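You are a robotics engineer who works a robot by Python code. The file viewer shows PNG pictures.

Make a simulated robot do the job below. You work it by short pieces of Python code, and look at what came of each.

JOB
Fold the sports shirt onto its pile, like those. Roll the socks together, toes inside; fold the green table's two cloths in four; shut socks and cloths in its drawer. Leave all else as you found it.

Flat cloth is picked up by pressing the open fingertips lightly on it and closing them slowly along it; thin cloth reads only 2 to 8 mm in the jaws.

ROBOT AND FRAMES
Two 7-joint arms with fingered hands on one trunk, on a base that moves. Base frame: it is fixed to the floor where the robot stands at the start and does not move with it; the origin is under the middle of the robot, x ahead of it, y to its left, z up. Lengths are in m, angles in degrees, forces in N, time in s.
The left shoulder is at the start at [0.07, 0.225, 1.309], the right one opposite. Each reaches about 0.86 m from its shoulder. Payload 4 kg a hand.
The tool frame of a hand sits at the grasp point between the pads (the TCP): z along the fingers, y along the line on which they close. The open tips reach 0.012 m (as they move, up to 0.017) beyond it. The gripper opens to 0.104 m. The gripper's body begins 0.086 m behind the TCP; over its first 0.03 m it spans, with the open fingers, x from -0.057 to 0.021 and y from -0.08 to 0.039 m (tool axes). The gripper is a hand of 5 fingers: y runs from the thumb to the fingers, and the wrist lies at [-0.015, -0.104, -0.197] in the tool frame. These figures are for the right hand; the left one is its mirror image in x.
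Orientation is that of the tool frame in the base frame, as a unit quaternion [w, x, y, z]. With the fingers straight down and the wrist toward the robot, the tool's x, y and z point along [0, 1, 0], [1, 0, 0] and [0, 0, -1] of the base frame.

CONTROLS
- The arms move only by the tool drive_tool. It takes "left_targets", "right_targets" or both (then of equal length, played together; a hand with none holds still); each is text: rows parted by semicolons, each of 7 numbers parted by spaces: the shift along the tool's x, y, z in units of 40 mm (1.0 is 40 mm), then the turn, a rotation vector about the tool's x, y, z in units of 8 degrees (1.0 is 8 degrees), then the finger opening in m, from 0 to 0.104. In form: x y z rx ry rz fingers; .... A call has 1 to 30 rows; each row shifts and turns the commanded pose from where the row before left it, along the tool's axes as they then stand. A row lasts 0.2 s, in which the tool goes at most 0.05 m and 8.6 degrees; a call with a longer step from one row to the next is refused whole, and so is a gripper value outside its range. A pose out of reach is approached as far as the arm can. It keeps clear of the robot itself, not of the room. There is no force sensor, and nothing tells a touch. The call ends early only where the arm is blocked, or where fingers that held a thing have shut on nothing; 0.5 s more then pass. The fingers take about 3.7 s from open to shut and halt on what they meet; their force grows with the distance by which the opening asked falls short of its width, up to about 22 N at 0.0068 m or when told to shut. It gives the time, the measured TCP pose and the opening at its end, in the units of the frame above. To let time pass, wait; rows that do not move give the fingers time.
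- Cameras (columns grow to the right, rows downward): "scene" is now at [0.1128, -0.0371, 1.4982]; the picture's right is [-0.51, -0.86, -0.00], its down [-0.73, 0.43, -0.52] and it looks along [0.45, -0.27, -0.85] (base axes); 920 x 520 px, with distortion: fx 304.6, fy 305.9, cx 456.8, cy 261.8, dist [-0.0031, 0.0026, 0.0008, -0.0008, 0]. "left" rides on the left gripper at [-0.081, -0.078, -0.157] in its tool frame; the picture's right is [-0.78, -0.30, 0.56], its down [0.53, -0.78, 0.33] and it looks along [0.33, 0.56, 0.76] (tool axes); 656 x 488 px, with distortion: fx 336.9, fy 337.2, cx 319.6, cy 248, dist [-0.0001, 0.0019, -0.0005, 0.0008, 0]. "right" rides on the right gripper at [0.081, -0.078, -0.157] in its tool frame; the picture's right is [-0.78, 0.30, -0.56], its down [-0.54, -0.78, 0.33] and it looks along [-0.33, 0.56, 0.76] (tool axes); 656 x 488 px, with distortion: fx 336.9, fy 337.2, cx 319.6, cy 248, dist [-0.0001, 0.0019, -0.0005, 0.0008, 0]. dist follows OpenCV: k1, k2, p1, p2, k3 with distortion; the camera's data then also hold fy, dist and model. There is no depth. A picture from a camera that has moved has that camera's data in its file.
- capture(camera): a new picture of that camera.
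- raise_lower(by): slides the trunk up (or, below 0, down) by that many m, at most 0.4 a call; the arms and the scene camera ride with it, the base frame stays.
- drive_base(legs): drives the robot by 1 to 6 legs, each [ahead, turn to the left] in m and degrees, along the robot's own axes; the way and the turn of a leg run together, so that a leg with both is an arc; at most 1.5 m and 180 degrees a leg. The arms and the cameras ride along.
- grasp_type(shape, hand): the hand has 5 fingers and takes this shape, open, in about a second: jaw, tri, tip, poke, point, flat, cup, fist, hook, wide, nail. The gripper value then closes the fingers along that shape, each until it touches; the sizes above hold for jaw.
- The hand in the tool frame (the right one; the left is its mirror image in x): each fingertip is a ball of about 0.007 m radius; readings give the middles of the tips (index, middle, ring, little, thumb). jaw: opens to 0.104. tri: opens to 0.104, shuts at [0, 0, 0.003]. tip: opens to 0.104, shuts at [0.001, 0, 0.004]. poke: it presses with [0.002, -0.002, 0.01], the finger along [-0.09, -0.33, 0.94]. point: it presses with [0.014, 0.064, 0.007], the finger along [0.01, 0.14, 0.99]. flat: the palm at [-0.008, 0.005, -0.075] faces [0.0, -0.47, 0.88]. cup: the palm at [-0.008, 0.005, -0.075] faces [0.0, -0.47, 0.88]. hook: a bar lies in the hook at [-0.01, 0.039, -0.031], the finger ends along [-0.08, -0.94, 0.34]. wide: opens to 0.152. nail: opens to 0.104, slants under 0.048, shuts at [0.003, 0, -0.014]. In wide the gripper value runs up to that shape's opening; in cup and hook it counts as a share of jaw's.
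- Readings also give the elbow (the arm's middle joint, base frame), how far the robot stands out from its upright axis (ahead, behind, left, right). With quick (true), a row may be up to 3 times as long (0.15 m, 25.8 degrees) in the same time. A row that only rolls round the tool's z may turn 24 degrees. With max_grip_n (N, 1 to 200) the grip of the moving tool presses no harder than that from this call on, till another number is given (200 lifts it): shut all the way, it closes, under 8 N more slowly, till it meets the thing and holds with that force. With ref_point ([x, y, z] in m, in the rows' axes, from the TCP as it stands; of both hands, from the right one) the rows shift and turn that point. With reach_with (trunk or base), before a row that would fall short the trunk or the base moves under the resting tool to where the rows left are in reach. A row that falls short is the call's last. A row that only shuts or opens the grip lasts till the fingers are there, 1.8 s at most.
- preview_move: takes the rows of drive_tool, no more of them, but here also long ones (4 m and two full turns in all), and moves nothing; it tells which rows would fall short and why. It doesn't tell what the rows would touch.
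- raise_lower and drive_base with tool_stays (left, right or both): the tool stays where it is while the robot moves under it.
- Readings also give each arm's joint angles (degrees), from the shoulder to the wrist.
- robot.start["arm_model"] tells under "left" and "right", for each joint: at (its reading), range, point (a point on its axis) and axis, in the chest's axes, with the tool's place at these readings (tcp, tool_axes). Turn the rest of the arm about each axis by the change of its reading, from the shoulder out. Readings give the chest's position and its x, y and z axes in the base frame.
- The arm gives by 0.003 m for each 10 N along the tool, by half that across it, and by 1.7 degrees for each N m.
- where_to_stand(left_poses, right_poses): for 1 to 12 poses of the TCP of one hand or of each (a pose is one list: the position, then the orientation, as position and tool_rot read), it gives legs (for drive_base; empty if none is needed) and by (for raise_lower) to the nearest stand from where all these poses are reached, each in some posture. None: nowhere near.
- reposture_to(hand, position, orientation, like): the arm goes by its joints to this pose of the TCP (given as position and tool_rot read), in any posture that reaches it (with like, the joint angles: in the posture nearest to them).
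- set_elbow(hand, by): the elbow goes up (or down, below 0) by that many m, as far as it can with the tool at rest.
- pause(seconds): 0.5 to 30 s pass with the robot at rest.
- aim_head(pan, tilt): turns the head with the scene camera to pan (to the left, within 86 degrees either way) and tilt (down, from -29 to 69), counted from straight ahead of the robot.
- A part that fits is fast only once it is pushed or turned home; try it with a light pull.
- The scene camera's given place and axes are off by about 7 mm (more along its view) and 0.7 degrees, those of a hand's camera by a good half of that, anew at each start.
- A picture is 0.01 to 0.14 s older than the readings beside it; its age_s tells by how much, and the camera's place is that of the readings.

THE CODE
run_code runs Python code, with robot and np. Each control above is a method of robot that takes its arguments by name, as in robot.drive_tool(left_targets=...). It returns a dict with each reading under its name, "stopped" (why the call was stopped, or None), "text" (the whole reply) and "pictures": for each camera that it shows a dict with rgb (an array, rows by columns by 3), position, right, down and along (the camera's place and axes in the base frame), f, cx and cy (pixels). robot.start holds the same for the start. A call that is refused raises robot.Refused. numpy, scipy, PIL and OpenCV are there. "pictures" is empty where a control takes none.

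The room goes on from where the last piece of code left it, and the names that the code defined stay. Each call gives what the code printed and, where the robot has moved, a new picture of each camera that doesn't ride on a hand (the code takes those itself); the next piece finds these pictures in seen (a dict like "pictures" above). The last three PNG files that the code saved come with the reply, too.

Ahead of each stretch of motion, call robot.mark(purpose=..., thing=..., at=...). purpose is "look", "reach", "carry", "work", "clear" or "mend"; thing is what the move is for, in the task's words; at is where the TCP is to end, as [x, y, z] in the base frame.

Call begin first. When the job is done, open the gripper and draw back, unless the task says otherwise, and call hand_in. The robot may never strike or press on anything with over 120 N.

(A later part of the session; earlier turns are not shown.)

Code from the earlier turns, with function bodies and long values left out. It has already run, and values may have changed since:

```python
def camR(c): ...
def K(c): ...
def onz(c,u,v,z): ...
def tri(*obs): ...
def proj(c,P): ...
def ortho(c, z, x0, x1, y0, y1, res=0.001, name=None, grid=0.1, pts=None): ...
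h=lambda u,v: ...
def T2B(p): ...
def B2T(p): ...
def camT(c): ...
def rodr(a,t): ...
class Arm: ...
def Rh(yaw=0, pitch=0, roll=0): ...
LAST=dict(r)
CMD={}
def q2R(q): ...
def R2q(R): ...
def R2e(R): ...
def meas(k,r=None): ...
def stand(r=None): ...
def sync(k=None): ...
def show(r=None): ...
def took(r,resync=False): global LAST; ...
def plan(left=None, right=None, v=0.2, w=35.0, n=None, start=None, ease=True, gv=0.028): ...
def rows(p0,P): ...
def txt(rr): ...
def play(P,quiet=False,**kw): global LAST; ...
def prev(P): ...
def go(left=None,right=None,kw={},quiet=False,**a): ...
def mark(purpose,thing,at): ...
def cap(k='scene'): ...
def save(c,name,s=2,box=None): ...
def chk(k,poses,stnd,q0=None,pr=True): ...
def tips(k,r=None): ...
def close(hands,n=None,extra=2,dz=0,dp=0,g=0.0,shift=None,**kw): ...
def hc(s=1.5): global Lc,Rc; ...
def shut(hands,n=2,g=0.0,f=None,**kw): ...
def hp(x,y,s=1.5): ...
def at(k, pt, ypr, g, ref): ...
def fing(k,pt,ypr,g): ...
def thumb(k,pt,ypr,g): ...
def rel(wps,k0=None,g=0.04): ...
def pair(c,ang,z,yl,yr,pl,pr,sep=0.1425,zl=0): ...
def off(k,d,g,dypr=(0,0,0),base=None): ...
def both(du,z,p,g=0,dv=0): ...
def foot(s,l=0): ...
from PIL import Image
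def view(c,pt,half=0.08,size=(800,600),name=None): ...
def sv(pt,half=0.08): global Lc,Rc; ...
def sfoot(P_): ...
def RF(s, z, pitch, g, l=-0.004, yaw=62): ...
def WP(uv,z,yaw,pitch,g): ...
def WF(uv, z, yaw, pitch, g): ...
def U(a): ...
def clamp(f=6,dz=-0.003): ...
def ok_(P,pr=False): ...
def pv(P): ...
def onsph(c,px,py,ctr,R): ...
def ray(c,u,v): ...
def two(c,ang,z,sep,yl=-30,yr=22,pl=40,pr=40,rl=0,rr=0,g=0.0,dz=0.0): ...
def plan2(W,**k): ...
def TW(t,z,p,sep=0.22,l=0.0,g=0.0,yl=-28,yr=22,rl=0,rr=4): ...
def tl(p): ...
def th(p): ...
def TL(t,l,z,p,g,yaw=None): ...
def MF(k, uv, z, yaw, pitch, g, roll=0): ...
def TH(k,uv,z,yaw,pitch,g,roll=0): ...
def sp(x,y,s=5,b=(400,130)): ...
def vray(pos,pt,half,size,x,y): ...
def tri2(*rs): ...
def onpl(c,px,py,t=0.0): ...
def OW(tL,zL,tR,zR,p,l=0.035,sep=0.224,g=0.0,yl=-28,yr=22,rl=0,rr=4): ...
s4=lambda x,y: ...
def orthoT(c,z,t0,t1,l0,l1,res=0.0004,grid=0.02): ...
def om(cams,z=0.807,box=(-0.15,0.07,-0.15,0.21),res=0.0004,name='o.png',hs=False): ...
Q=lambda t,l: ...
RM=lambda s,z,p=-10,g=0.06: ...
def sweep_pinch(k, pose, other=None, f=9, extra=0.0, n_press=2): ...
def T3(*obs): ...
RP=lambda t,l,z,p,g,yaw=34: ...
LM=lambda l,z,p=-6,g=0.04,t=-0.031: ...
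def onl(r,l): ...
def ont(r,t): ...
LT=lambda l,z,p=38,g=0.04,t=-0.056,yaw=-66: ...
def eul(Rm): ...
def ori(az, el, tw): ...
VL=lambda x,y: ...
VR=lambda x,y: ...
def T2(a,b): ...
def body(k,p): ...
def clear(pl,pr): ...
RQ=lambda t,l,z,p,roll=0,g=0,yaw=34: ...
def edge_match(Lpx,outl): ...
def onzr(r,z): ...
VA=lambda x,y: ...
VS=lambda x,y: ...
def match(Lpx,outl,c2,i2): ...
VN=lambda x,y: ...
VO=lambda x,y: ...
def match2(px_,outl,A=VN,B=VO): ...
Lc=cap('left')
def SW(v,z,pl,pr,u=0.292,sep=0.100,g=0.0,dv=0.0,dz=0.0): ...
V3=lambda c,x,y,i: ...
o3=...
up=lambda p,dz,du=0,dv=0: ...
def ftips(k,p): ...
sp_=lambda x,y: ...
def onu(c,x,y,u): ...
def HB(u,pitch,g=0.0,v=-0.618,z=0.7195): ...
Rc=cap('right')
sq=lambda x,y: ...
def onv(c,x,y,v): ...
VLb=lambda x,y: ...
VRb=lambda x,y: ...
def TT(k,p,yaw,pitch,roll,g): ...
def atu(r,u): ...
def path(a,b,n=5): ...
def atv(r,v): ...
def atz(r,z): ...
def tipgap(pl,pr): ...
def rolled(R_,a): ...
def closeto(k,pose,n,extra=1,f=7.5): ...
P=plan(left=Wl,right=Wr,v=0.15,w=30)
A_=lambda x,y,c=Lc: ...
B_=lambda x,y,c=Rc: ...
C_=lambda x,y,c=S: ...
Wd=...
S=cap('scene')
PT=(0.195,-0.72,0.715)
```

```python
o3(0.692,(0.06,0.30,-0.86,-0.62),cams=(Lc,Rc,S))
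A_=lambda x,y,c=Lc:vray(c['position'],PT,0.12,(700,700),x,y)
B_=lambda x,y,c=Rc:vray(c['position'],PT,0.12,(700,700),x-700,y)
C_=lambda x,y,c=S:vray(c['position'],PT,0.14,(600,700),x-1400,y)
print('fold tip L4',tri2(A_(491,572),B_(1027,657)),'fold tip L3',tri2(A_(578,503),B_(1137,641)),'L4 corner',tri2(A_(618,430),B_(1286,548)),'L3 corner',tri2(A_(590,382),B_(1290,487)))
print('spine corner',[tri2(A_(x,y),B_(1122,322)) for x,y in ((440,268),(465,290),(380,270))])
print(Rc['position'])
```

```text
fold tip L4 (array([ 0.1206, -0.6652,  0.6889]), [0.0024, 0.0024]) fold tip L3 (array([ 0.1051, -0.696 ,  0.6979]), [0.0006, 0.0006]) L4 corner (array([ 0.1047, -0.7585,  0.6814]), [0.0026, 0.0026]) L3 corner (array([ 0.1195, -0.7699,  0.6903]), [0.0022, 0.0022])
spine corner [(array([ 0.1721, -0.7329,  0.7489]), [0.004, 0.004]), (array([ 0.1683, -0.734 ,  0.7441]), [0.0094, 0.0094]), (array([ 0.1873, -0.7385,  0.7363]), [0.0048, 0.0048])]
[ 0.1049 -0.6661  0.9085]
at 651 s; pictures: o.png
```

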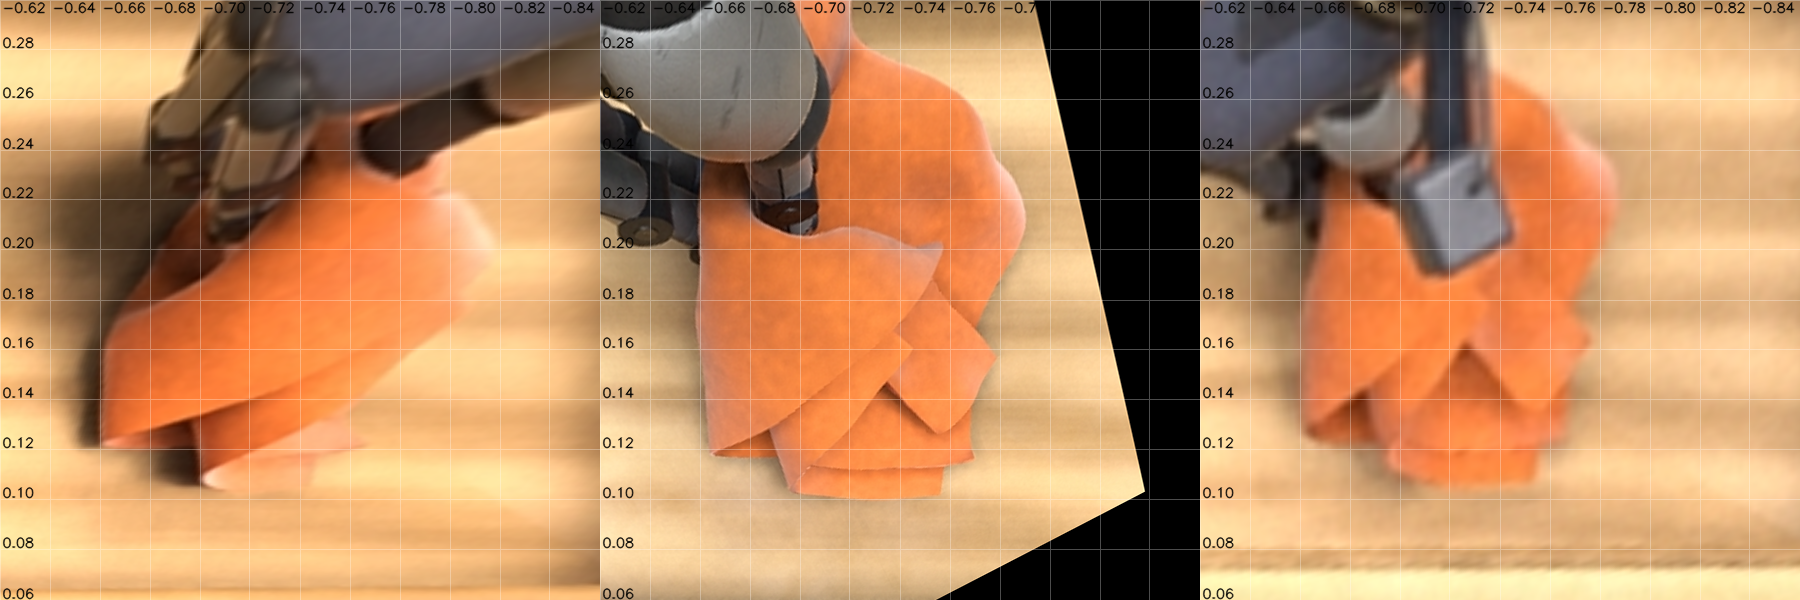

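```python
def relpose(Rp,off,az,el,g):
    # left pose from right-frame offset; fingers point at azimuth az (right frame), closing line horizontal
    c,s=np.cos(np.radians(Rp[3])),np.sin(np.radians(Rp[3]))
    p=np.array(Rp[:3])+np.array([c*off[0]-s*off[1],s*off[0]+c*off[1],off[2]])
    return list(p)+[Rp[3]+az+90,0,-(90-el),g]
for yw in (-20,-35,-50):
    Rp=[0.205,-0.63,0.835,yw,-22,0,0]
    Wr=[[0.195,-0.72,0.775,86,-18,-3,0],[0.195,-0.74,0.83,80,-12,-3,0],[0.20,-0.69,0.84,35,-15,0,0],Rp]
    Lp=relpose(Rp,(-0.047,0.022,-0.01),-25,48,0.035)
    Lpre=relpose(Rp,(-0.09,0.06,0.03),-40,52,0.04)
    Wl=[list(CMD['left'])]*2+[[0.15,-0.46,0.86,-30,8,-15,0.05],Lpre]
    print(yw,np.round(Lp,3),clear(Lp,Rp)[0],clear(Lpre,Rp)[0],pv(plan(left=Wl+[Lp],right=Wr+[Rp],v=0.2,w=40)))
    chk('left',[np.round(Lp,3)],stand())
```

```text
-20 [  0.168  -0.593   0.825  45.      0.    -42.      0.035] [(np.float64(0.031), 'idx', 'th'), (np.float64(0.033), 'th', 'th')] [(np.float64(0.073), 'idx', 'thenar'), (np.float64(0.075), 'cam', 'wrist')] True
left [  0.168  -0.593   0.825  45.      0.    -42.   ] err 0.000 0.0 d 0.376 [ -7.  -2. -53. 115. -41. -70.  96.] elb [-0.24 -0.39  0.86]
-35 [  0.179  -0.585   0.825  30.      0.    -42.      0.035] [(np.float64(0.031), 'idx', 'th'), (np.float64(0.033), 'th', 'th')] [(np.float64(0.073), 'idx', 'thenar'), (np.float64(0.075), 'cam', 'wrist')] True
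left [  0.179  -0.585   0.825  30.      0.    -42.   ] err 0.000 0.0 d 0.364 [ -3.   4. -48. 118. -20. -63.  80.] elb [-0.22 -0.35  0.86]
-50 [  0.192  -0.58    0.825  15.      0.    -42.      0.035] [(np.float64(0.031), 'idx', 'th'), (np.float64(0.033), 'th', 'th')] [(np.float64(0.073), 'idx', 'thenar'), (np.float64(0.075), 'cam', 'wrist')] True
left [  0.192  -0.58    0.825  15.      0.    -42.   ] err 0.000 0.0 d 0.373 [  4.  10. -44. 116.   3. -59.  66.] elb [-0.19 -0.3   0.86]
at 651 s; pictures: scene
```

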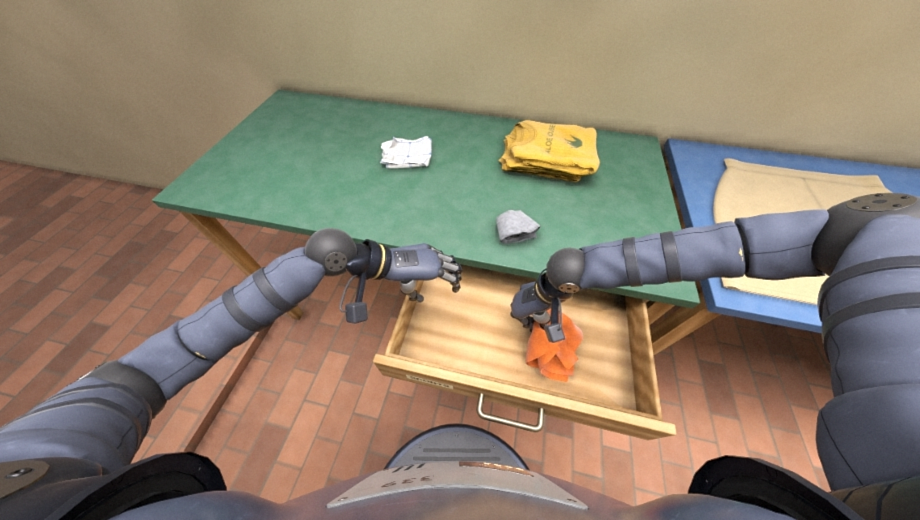

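```python
Rp=[0.205,-0.64,0.838,-40,-18,0,0]
Wr=[[0.195,-0.715,0.778,86,-18,-3,0],[0.195,-0.735,0.832,80,-8,-3,0],[0.20,-0.69,0.842,25,-10,0,0],Rp]
Lv=[0.135,-0.515,0.865,5,2,-34,0.045]
L0=CMD['left']; Wl=[list(L0+(np.array(Lv)-L0)*a) for a in (0.08,0.2,0.6,1.0)]
P=plan(left=Wl,right=Wr,v=0.12,w=42); print(len(P['left']),min(clear(a,b)[0][0][0] for a,b in zip(P['left'],P['right']))); assert pv(P)
mark('mend','orange cloth',Rp)
play(P)
hc(); S=cap('scene')
PT=(0.18,-0.61,0.80)
Image.fromarray(np.hstack([view(Lc,PT,0.09,(700,800)),view(Rc,PT,0.09,(700,800)),view(S,PT,0.12,(600,800))])).save('v.png')
print(LAST['right_fingertips'],Lc['position'],Rc['position'])
```

```text
25 0.081
t 656.3 stopped None stand [-0.234  -0.588   1.19   13.1641] out [0.47, 0.27, 0.4, 0.5]
  left [  0.1355  -0.5161   0.8644   5.24     1.7798 -34.2783   0.0463] err [ 0.0005 -0.0011 -0.0006] q [2.3, 20.6, -37.5, 132.5, 16.0, -69.8, 52.2] elb [-0.214 -0.245  0.878]
  right [  0.2046  -0.6403   0.8379 -40.1577 -17.8106  -0.0462   0.    ] err [-0.0004 -0.0003 -0.0001] q [72.0, 41.4, -95.8, 121.0, 55.6, -95.8, 135.3] elb [ 0.173 -0.933  1.107]
[[0.0077, 0.0052, 0.0052], [-0.0113, 0.005, 0.0059], [-0.0285, 0.0001, 0.0], [-0.0423, 0.0026, -0.0122], [0.0003, -0.0099, 0.004]] [ 0.0509 -0.5028  1.0368] [ 0.2374 -0.5615  1.0109]
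at 657 s; pictures: scene, h.png, v.png
```

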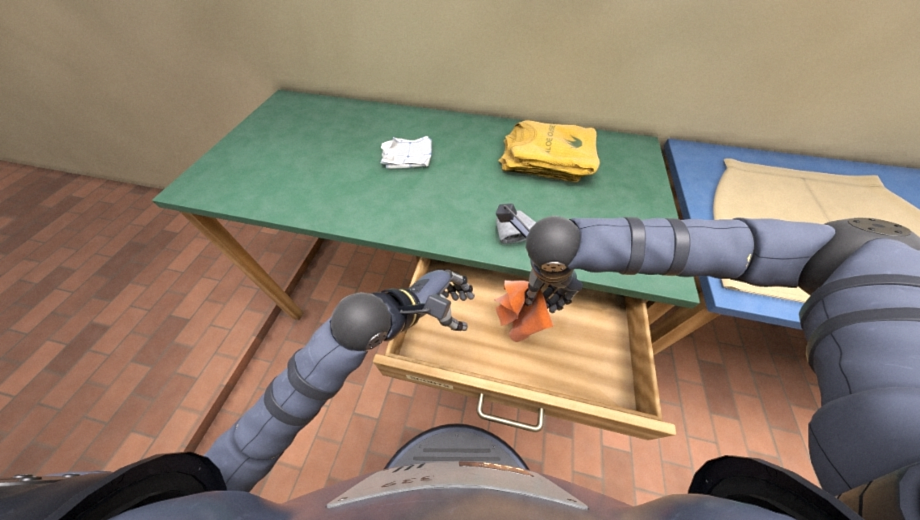

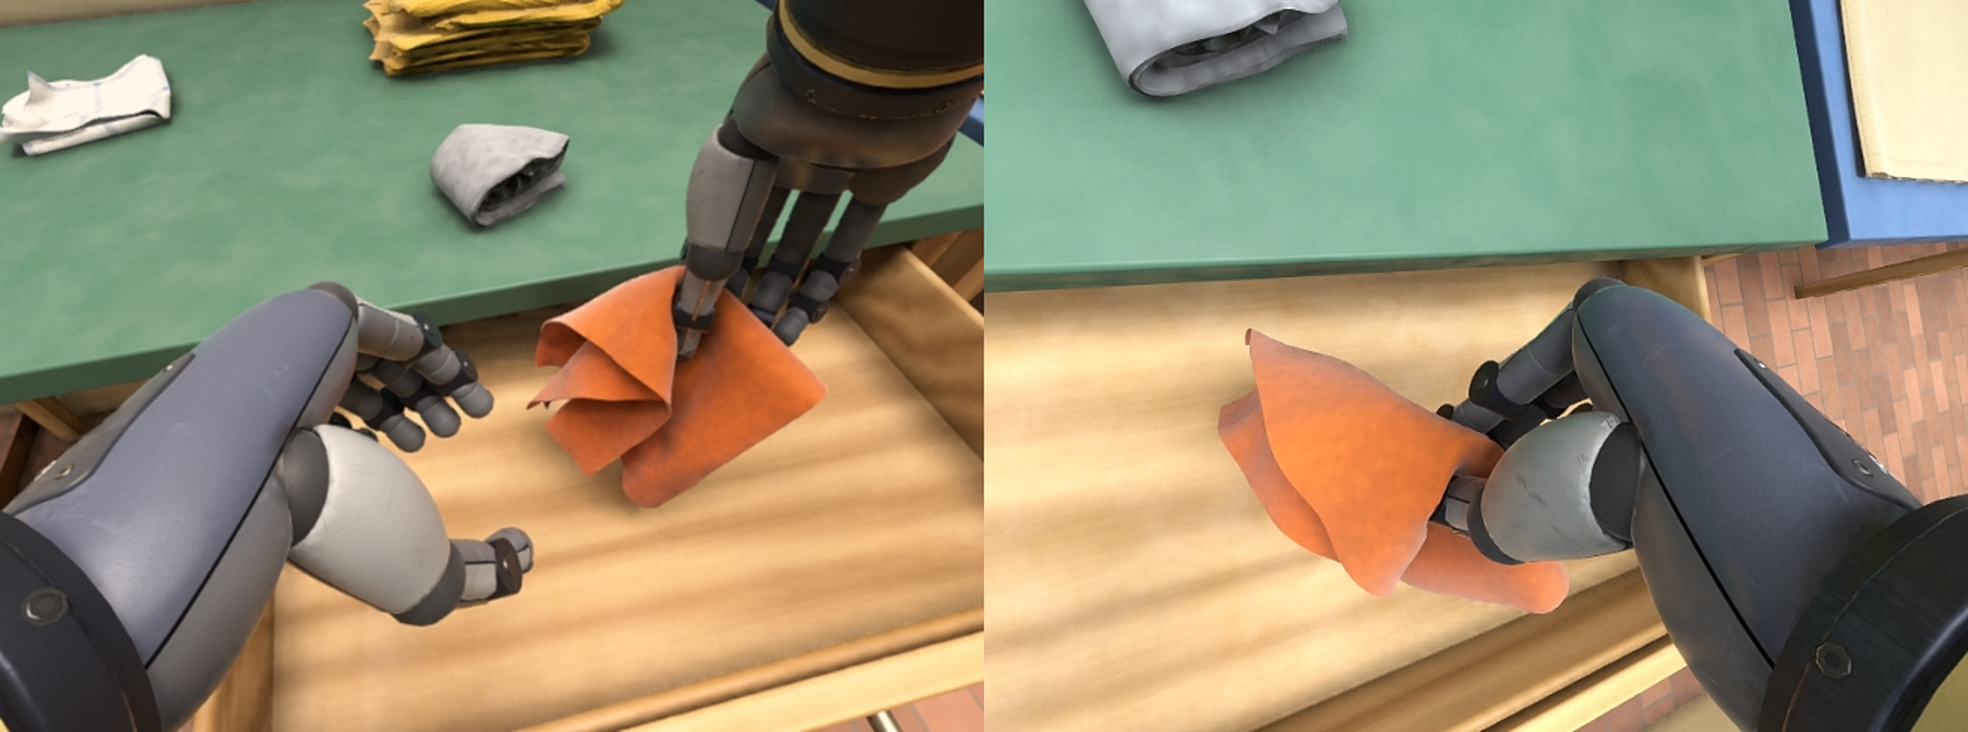

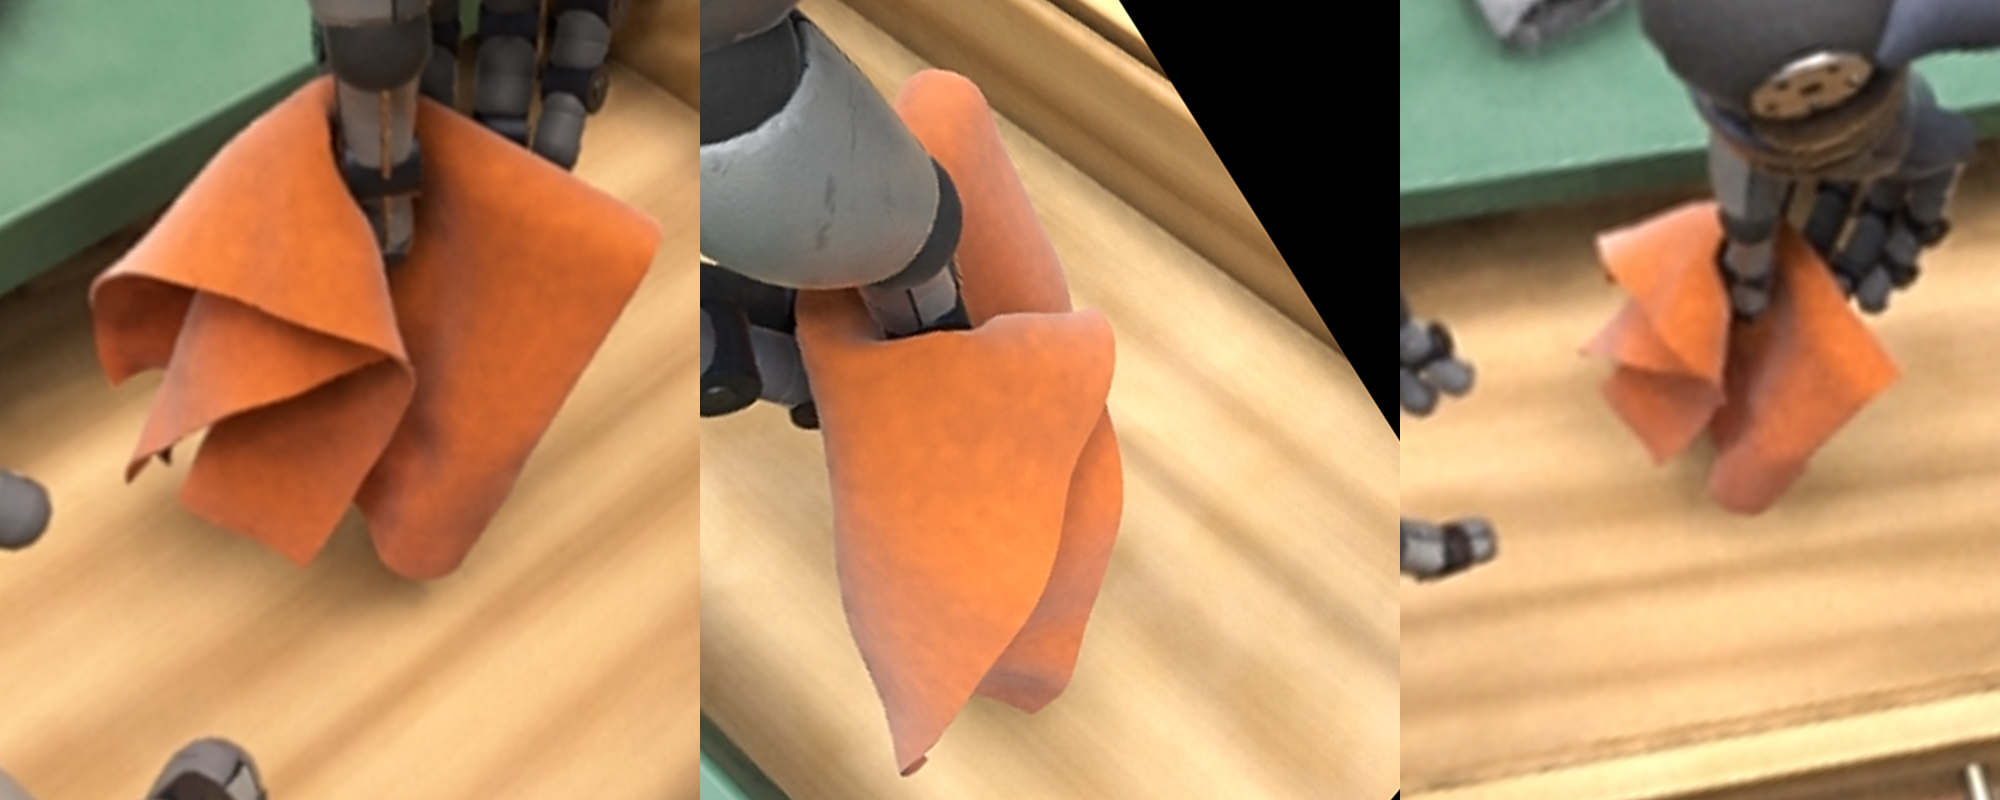

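```python
A_=lambda x,y,c=Lc:vray(c['position'],PT,0.09,(700,800),x,y)
B_=lambda x,y,c=Rc:vray(c['position'],PT,0.09,(700,800),x-700,y)
C_=lambda x,y,c=S:vray(c['position'],PT,0.12,(600,800),x-1400,y)
K1=tri2(A_(412,372),B_(1111,322)); print('near spine end',K1,tri2(A_(412,372),B_(1111,322),C_(1722,400)))
print('folded corner',tri2(A_(660,232),B_(940,75),C_(1897,372)))
print('apex',tri2(A_(328,78),B_(803,300)))
print('L4 flare',tri2(A_(97,282),B_(908,772),C_(1597,243)))
print('L3 corner',tri2(A_(130,480),B_(1033,711),C_(1582,352)))
print('L1 low',tri2(A_(305,565),C_(1662,463)),'crease bottom',tri2(A_(425,578),C_(1750,512)))
print('spine mid',tri2(A_(372,235),B_(985,322)))
print(tips('right'))
```

```text
near spine end (array([ 0.1622, -0.6091,  0.8278]), [0.0041, 0.0041]) (array([ 0.1632, -0.6117,  0.8272]), [0.0023, 0.0062, 0.0044])
folded corner (array([ 0.1491, -0.6752,  0.847 ]), [0.0034, 0.0048, 0.007])
apex (array([ 0.2141, -0.6353,  0.871 ]), [0.0036, 0.0036])
L4 flare (array([ 0.2681, -0.5815,  0.7877]), [0.0045, 0.0036, 0.0009])
L3 corner (array([ 0.241 , -0.5668,  0.7343]), [0.0042, 0.0015, 0.0043])
L1 low (array([ 0.1847, -0.5939,  0.7272]), [0.0034, 0.0034]) crease bottom (array([ 0.1676, -0.6305,  0.6976]), [0.0032, 0.0032])
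spine mid (array([ 0.1877, -0.6219,  0.8459]), [0.001, 0.001])
[[ 0.2122 -0.6366  0.8314]
 [ 0.1996 -0.6509  0.8308]
 [ 0.1863 -0.6622  0.8379]
 [ 0.1821 -0.6767  0.8488]
 [ 0.1967 -0.6332  0.8371]]
at 657 s; pictures: none, as the robot has not moved
```

```python
Rp=list(CMD['right'])
def along(p,d,g=None,dy=0):
    R_=Rh(*p[3:6]); q=np.array(p[:3])+d*R_[:,2]+dy*R_[:,1]; return list(q)+list(p[3:6])+[p[6] if g is None else g]
def rf(Rp,off,dyaw,pitch,roll,g=0):
    c,s=np.cos(np.radians(Rp[3])),np.sin(np.radians(Rp[3]))
    p=np.array(Rp[:3])+np.array([c*off[0]-s*off[1],s*off[0]+c*off[1],off[2]]); return list(p)+[Rp[3]+dyaw,pitch,roll,g]
for el in (25,35):
    Lp=[0.180,-0.608,0.821,74,0,-(90-el),0.036]
    Wl=[[0.125,-0.56,0.858,42,0,-48,0.04],along(Lp,-0.04,dy=0.004),along(Lp,0,dy=0.004)]
    # straighten: right turns to yaw 0 while the left swings the corner round
    Rs=[[0.20,-0.655,0.84,-30,-20,0,0],[0.19,-0.68,0.842,-15,-24,0,0],[0.175,-0.70,0.843,0,-26,0,0]]
    Ls=[rf(Rs[0],(-0.040,0.024,-0.008),80,0,-(90-el)+10),rf(Rs[1],(-0.028,0.044,0.002),40,0,-(90-el)+22),rf(Rs[2],(-0.010,0.053,0.008),5,0,-(90-el)+30)]
    print(el,[clear(a,b)[0][0] for a,b in zip(Wl+Ls,[Rp]*3+Rs)],[tipgap(a,b) for a,b in zip(Wl+Ls,[Rp]*3+Rs)])
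    print(pv(plan(left=Wl+Ls,right=[Rp]*3+Rs,v=0.2,w=40)))
```

```text
25 [(np.float64(0.074), 'idx', 'thenar'), (np.float64(0.043), 'th', 'th'), (np.float64(0.013), 'th', 'th'), (np.float64(0.02), 'th', 'th'), (np.float64(0.028), 'idx', 'th'), (np.float64(0.028), 'idx', 'idx')] [np.float64(0.102), np.float64(0.059), np.float64(0.029), np.float64(0.036), np.float64(0.044), np.float64(0.043)]
True
35 [(np.float64(0.074), 'idx', 'thenar'), (np.float64(0.04), 'th', 'th'), (np.float64(0.013), 'th', 'th'), (np.float64(0.02), 'th', 'th'), (np.float64(0.025), 'cam', 'wrist'), (np.float64(0.022), 'palm', 'cam')] [np.float64(0.102), np.float64(0.056), np.float64(0.029), np.float64(0.036), np.float64(0.043), np.float64(0.042)]
True
at 657 s; pictures: scene
```

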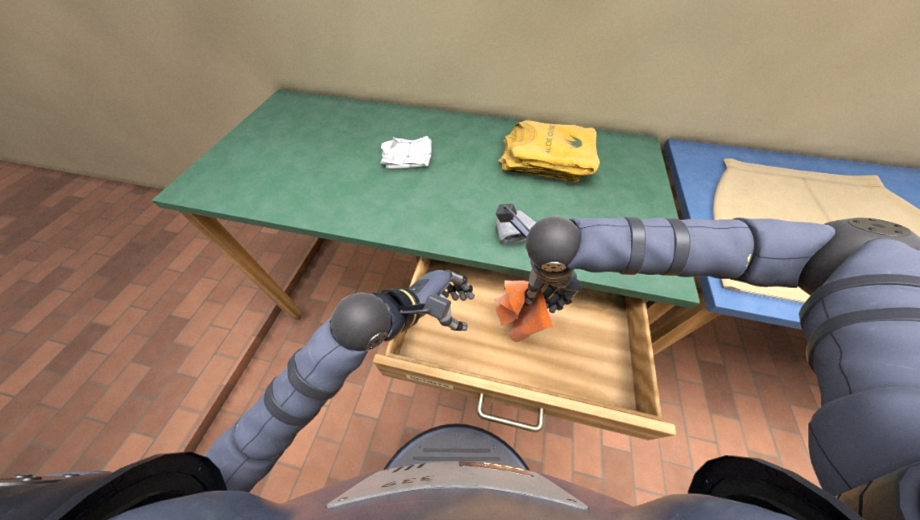

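```python
el=25; Lp=[0.180,-0.608,0.821,74,0,-(90-el),0.036]
Wl=[[0.125,-0.56,0.858,42,0,-48,0.04],along(Lp,-0.042,dy=0.004)]
mark('mend','orange cloth',Lp)
go(left=Wl,v=0.12,w=40)
hc(); S=cap('scene')
PT=(0.18,-0.61,0.82)
Image.fromarray(np.hstack([view(Lc,PT,0.06,(700,800)),view(Rc,PT,0.07,(700,800)),view(S,PT,0.10,(600,800))])).save('v.png')
print(Lc['position'],tips('left'))
```

```text
t 659.8 stopped None stand [-0.234  -0.5881  1.1892 13.1691] out [0.47, 0.27, 0.31, 0.5]
  left [  0.145   -0.5943   0.8388  74.0486   0.0878 -64.9333   0.0368] err [ 0.0005 -0.0006  0.0001] q [-12.3, -5.2, -64.0, 102.3, -80.0, -76.7, 147.0] elb [-0.266 -0.414  0.868]
  right [  0.2045  -0.6404   0.8375 -40.0091 -17.8773  -0.1205   0.    ] err [-0.0005 -0.0004 -0.0005] q [72.0, 41.4, -95.8, 121.0, 55.7, -95.8, 135.1] elb [ 0.173 -0.933  1.107]
[ 0.0203 -0.6399  0.9782] [[ 0.1574 -0.5718  0.8427]
 [ 0.1505 -0.5698  0.8278]
 [ 0.1408 -0.5661  0.8133]
 [ 0.1248 -0.5598  0.8048]
 [ 0.1396 -0.6202  0.8372]]
at 660 s; pictures: scene, h.png, v.png
```

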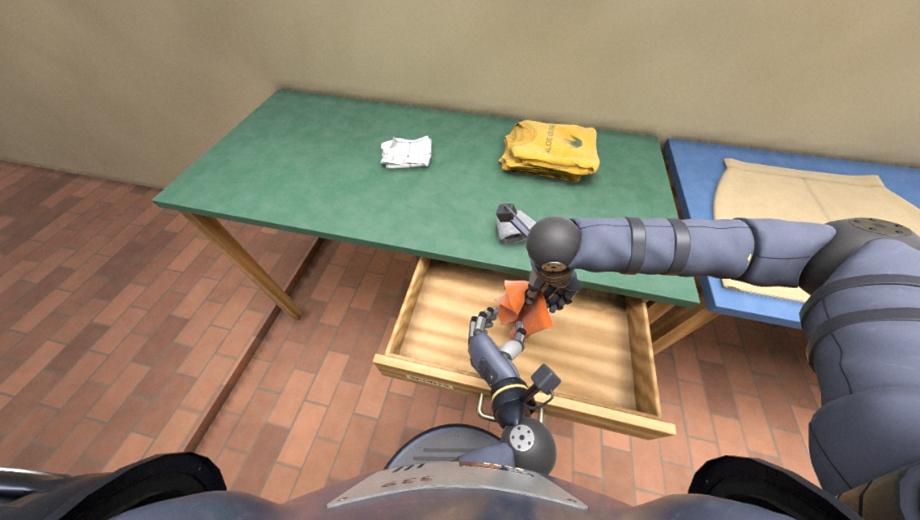

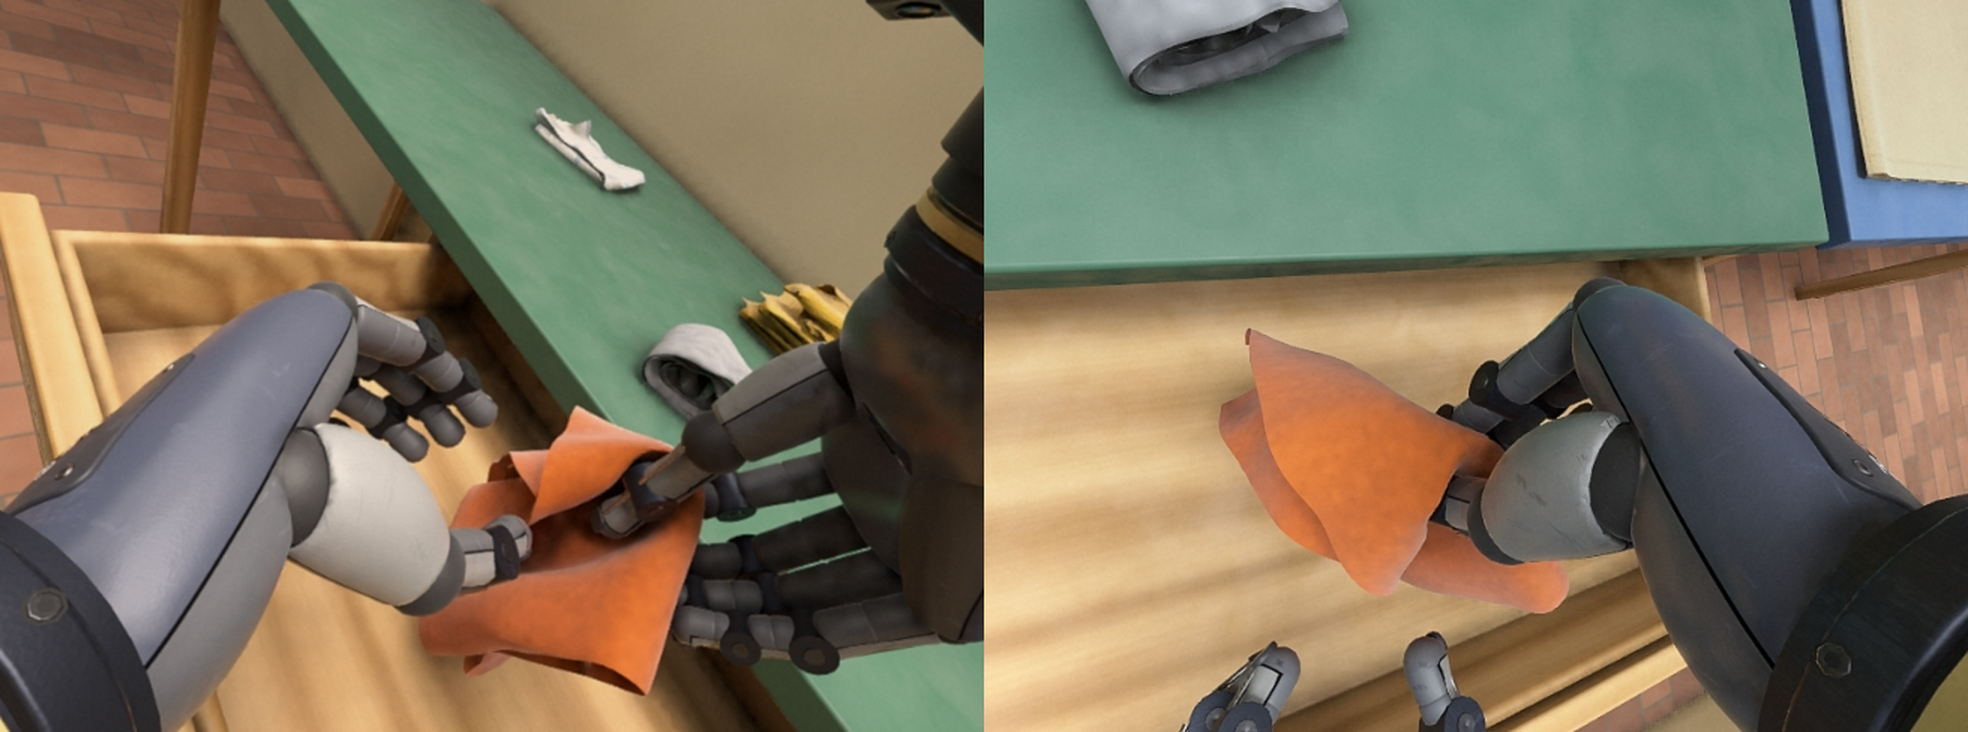

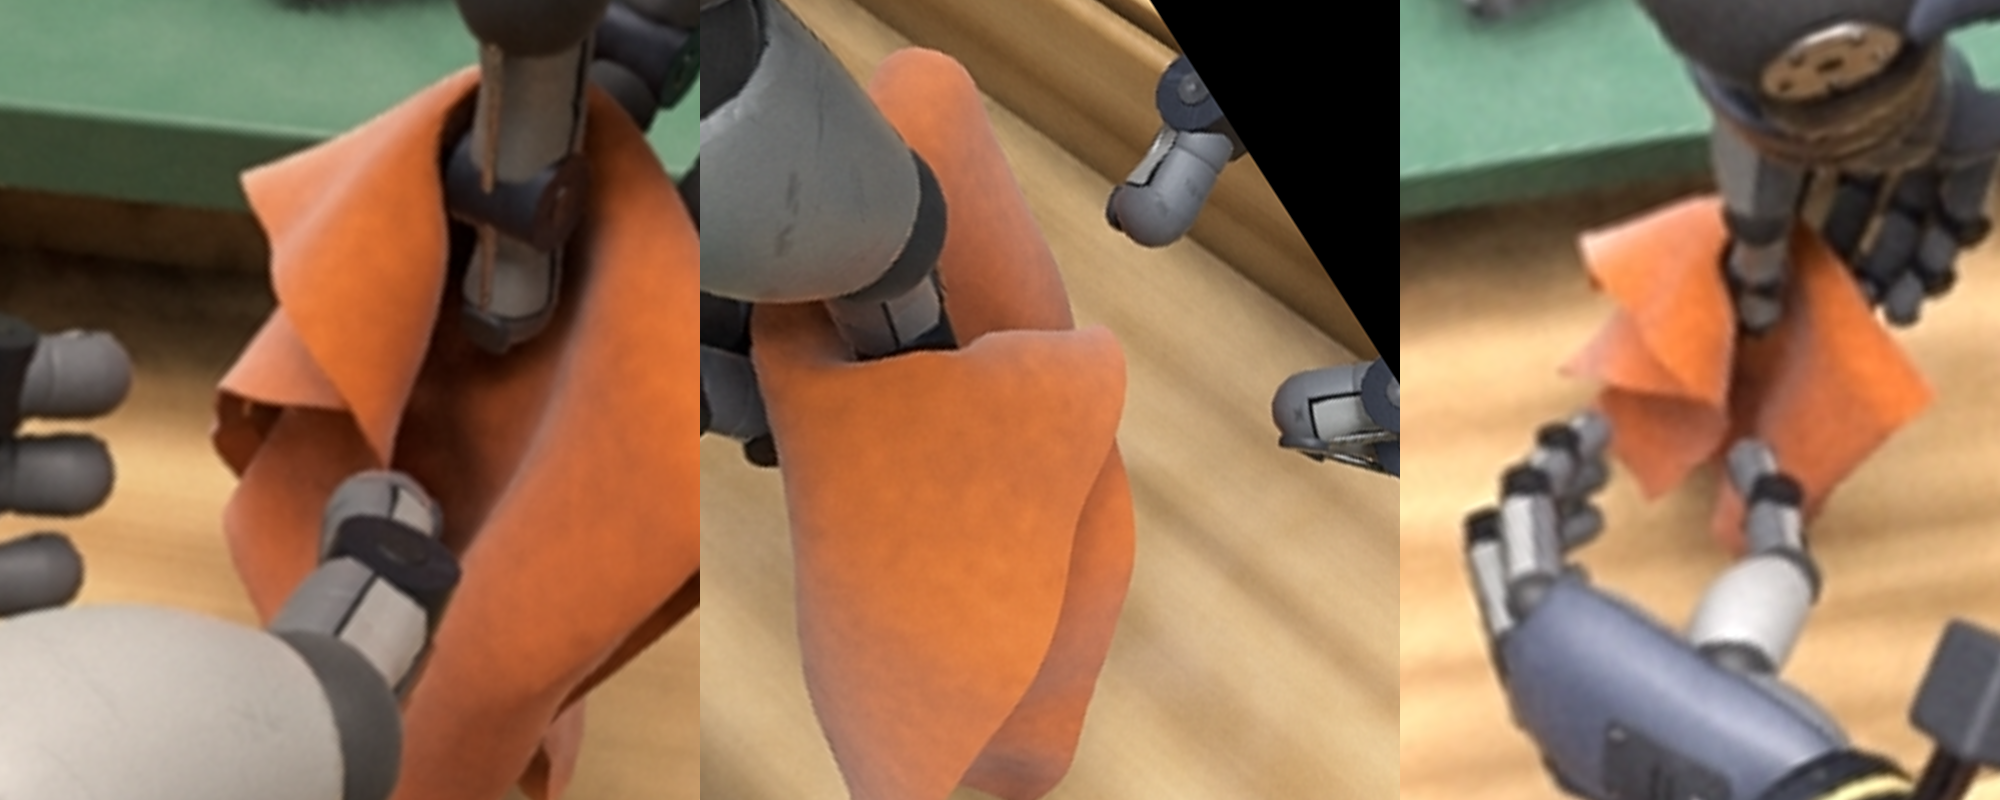

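```python
A_=lambda x,y,c=Lc:vray(c['position'],PT,0.06,(700,800),x,y)
B_=lambda x,y,c=Rc:vray(c['position'],PT,0.07,(700,800),x-700,y)
print('corner',tri2(A_(388,468),B_(1122,345)),'spine mid',tri2(A_(440,280),B_(1000,338)))
print('L4 edge',tri2(A_(315,365),B_(1075,520)),'L3 edge',tri2(A_(222,390),B_(1135,530)))
print('thumb check',tri2(A_(383,515),B_(1155,205)),tips('left')[4],'idx',tri2(A_(90,375),B_(1312,405)),tips('left')[0])
for dy in (0.0,0.004): print(ftips('left',along(Lp,0,dy=dy)))
```

```text
corner (array([ 0.1628, -0.6129,  0.8203]), [0.0065, 0.0065]) spine mid (array([ 0.1843, -0.6212,  0.8438]), [0.0027, 0.0027])
L4 edge (array([ 0.1951, -0.5961,  0.8113]), [0.0045, 0.0045]) L3 edge (array([ 0.1879, -0.583 ,  0.8099]), [0.0016, 0.0016])
thumb check (array([ 0.1404, -0.6194,  0.8363]), [0.0027, 0.0027]) [ 0.1396 -0.6202  0.8372] idx (array([ 0.1574, -0.5711,  0.8399]), [0.0026, 0.0026]) [ 0.1574 -0.5718  0.8427]
[[ 0.1935 -0.5859  0.8249]
 [ 0.1863 -0.5838  0.8102]
 [ 0.1755 -0.5807  0.7949]
 [ 0.1611 -0.5734  0.7876]
 [ 0.1754 -0.6337  0.8197]]
[[ 0.1946 -0.582   0.8249]
 [ 0.1874 -0.5799  0.8102]
 [ 0.1766 -0.5769  0.7949]
 [ 0.1622 -0.5696  0.7876]
 [ 0.1765 -0.6299  0.8197]]
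at 660 s; pictures: none, as the robot has not moved
```

```python
Lp=[0.1785,-0.6095,0.8275,74,0,-65,0.042]
Li=along(Lp,0,dy=0.009); print(tipgap(Li,CMD['right']),ftips('left',Li).tolist())
P=plan(left=[Li],v=0.05); assert pv(P)
play(P,quiet=True)
Lc=cap('left'); Rc=cap('right'); im1=np.hstack([view(Lc,PT,0.06,(600,600)),view(Rc,PT,0.06,(600,600))])
Image.fromarray(im1).save('v.png')
```

```text
0.026 [[0.1953, -0.5758, 0.8314], [0.1881, -0.5738, 0.8167], [0.1773, -0.5707, 0.8014], [0.1629, -0.5634, 0.7941], [0.1756, -0.6295, 0.8262]]
at 661 s; pictures: scene, v.png
```

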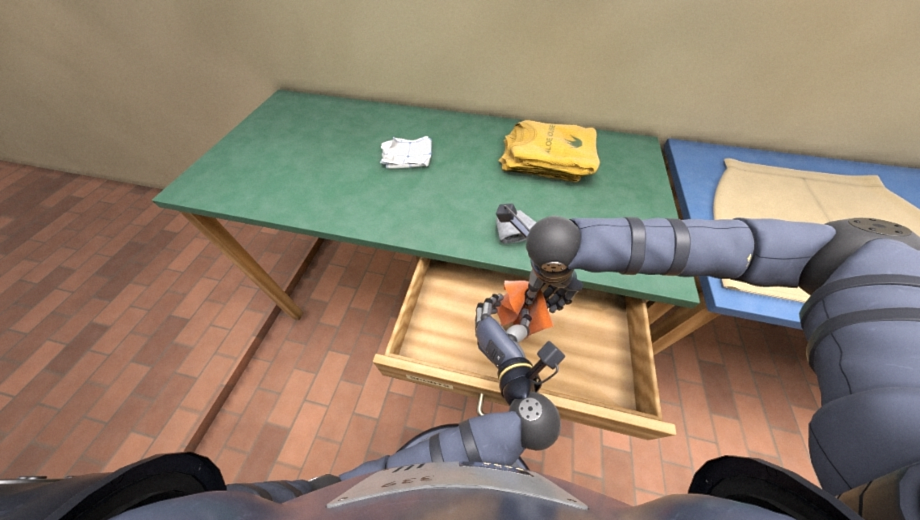

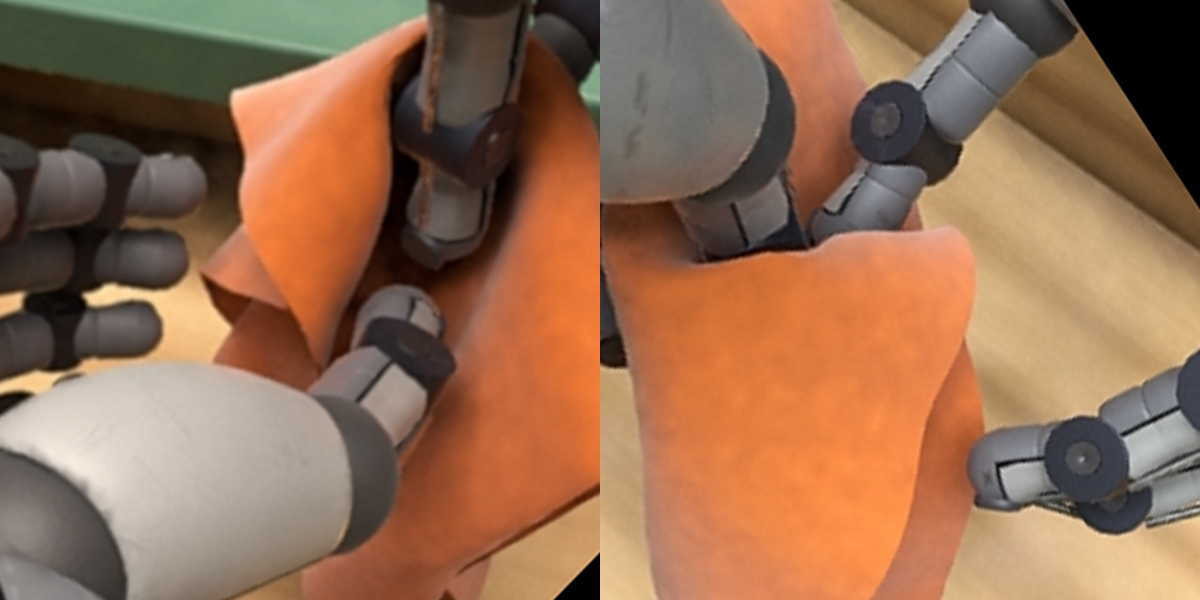

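```python
closeto('left',along(Lp,0.001,dy=0.001),7,1)
sv(PT,0.06)
print(np.linalg.norm(meas('left')[:3]-meas('right')[:3]))
```

```text
t 663.5 stopped None stand [-0.234  -0.5881  1.1895 13.1641] out [0.47, 0.27, 0.31, 0.5]
  left [  0.1797  -0.6088   0.8267  73.8901   0.0523 -64.8367   0.    ] err [ 0.0001  0.     -0.0004] q [9.7, -2.9, -78.7, 94.7, -61.4, -93.7, 155.6] elb [-0.151 -0.375  0.866]
  right [  0.2046  -0.6405   0.8377 -40.0091 -17.8773  -0.1205   0.    ] err [-0.0004 -0.0005 -0.0003] q [72.0, 41.5, -95.8, 121.0, 55.6, -95.8, 135.1] elb [ 0.173 -0.933  1.107]
left tips [[-0.0069, 0.0042, 0.0044], [0.0113, 0.0038, 0.0058], [0.0273, 0.0004, 0.0005], [0.0433, 0.0032, -0.0121], [0.0, -0.0114, 0.0041]]
0.041814590754902736
at 664 s; pictures: scene, v.png
```

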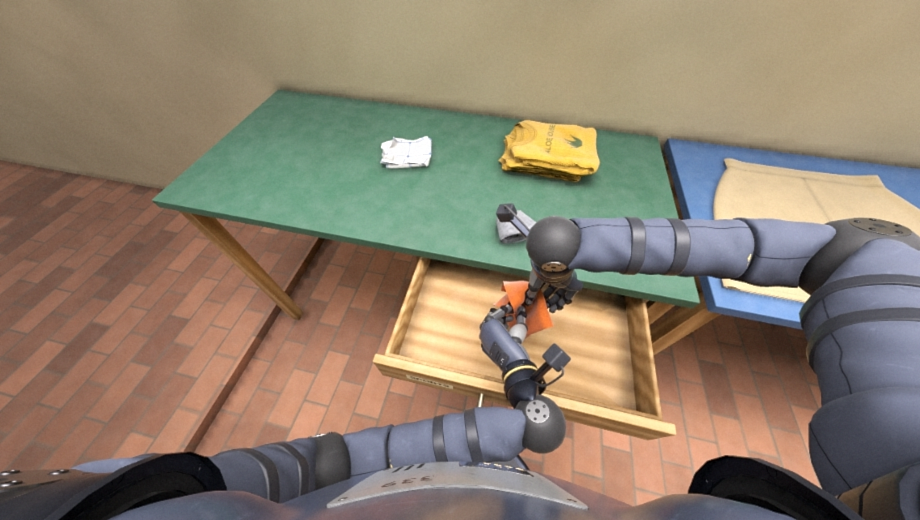

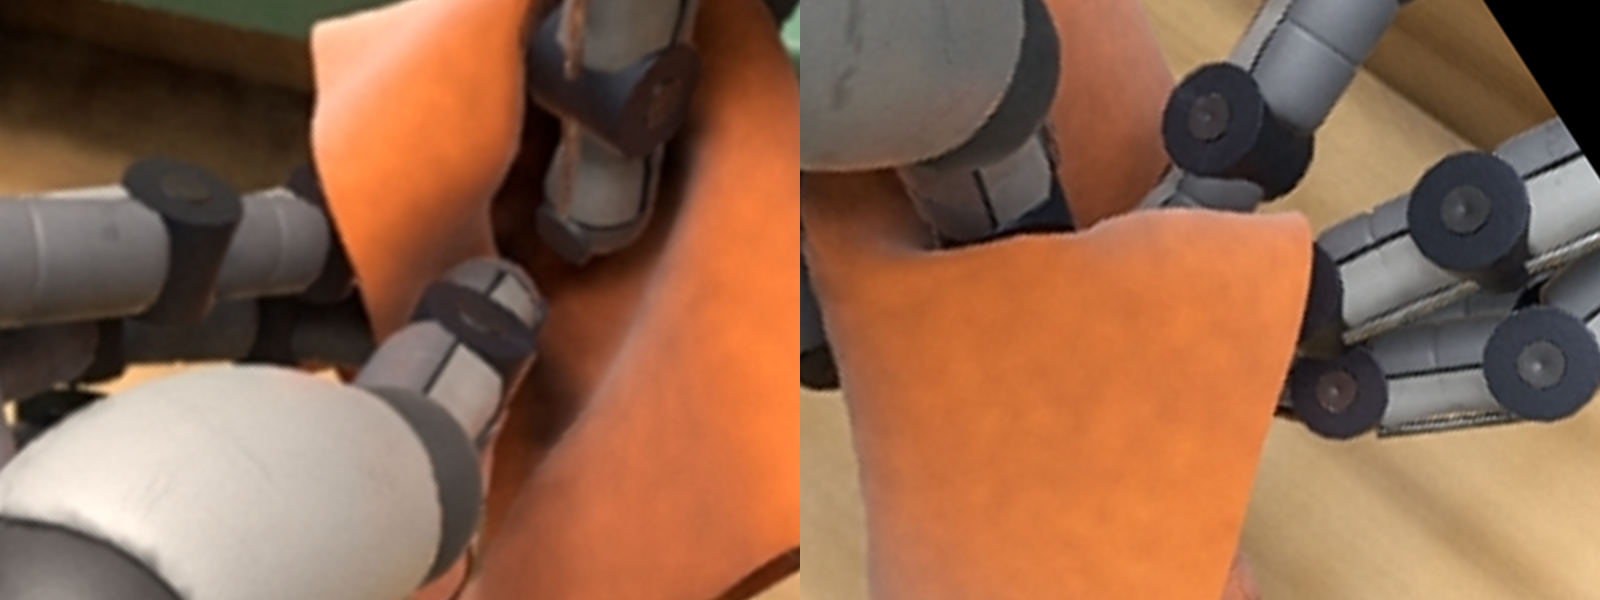

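```python
Rs=[[0.20,-0.655,0.84,-30,-20,0,0],[0.19,-0.68,0.842,-15,-24,0,0],[0.175,-0.70,0.843,0,-26,0,0]]
Ls=[rf(Rs[0],(-0.036,0.026,-0.007),80,0,-56),rf(Rs[1],(-0.025,0.042,0.001),40,0,-47),rf(Rs[2],(-0.008,0.052,0.006),5,0,-40)]
P=plan(left=Ls,right=Rs,v=0.1,w=32); print(len(P['left']),min(clear(a,b)[0][0][0] for a,b in zip(P['left'],P['right'])),[round(float(np.linalg.norm(a[:3]-b[:3])),3) for a,b in zip(P['left'],P['right'])]); assert pv(P)
mark('mend','orange cloth',Ls[-1])
play(P)
hc(); S=cap('scene')
PT=(0.17,-0.69,0.80)
Image.fromarray(np.hstack([view(Lc,PT,0.09,(700,800)),view(Rc,PT,0.09,(700,800)),view(S,PT,0.12,(600,800))])).save('v.png')
print(LAST['left_fingertips'],LAST['right_fingertips'],Lc['position'],Rc['position'])
```

```text
14 0.012 [0.042, 0.042, 0.043, 0.044, 0.045, 0.046, 0.047, 0.048, 0.048, 0.049, 0.05, 0.052, 0.053, 0.053]
t 668.0 stopped None stand [-0.234  -0.5881  1.1901 13.1691] out [0.45, 0.27, 0.37, 0.56]
  left [  0.1672  -0.6479   0.849    5.2468  -0.1326 -39.9981   0.    ] err [ 0.0002  0.0001 -0.    ] q [40.1, 18.1, -82.1, 116.0, 6.8, -62.0, 101.6] elb [-0.034 -0.224  0.947]
  right [  0.1739  -0.7003   0.8429   0.1786 -25.9826   0.0535   0.    ] err [-0.0011 -0.0003 -0.0001] q [75.1, 58.7, -99.4, 128.1, 58.6, -77.1, 87.9] elb [ 0.124 -1.015  1.139]
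[[-0.0072, 0.0054, 0.0051], [0.0113, 0.0038, 0.0058], [0.0282, -0.0015, 0.0008], [0.043, 0.0018, -0.012], [-0.0005, -0.0116, 0.004]] [[0.0077, 0.0052, 0.0052], [-0.0113, 0.005, 0.0059], [-0.0285, 0.0001, 0.0], [-0.0423, 0.0026, -0.0122], [0.0011, -0.0106, 0.0034]] [ 0.0867 -0.6167  1.021 ] [ 0.1727 -0.6196  1.0183]
at 669 s; pictures: scene, h.png, v.png
```

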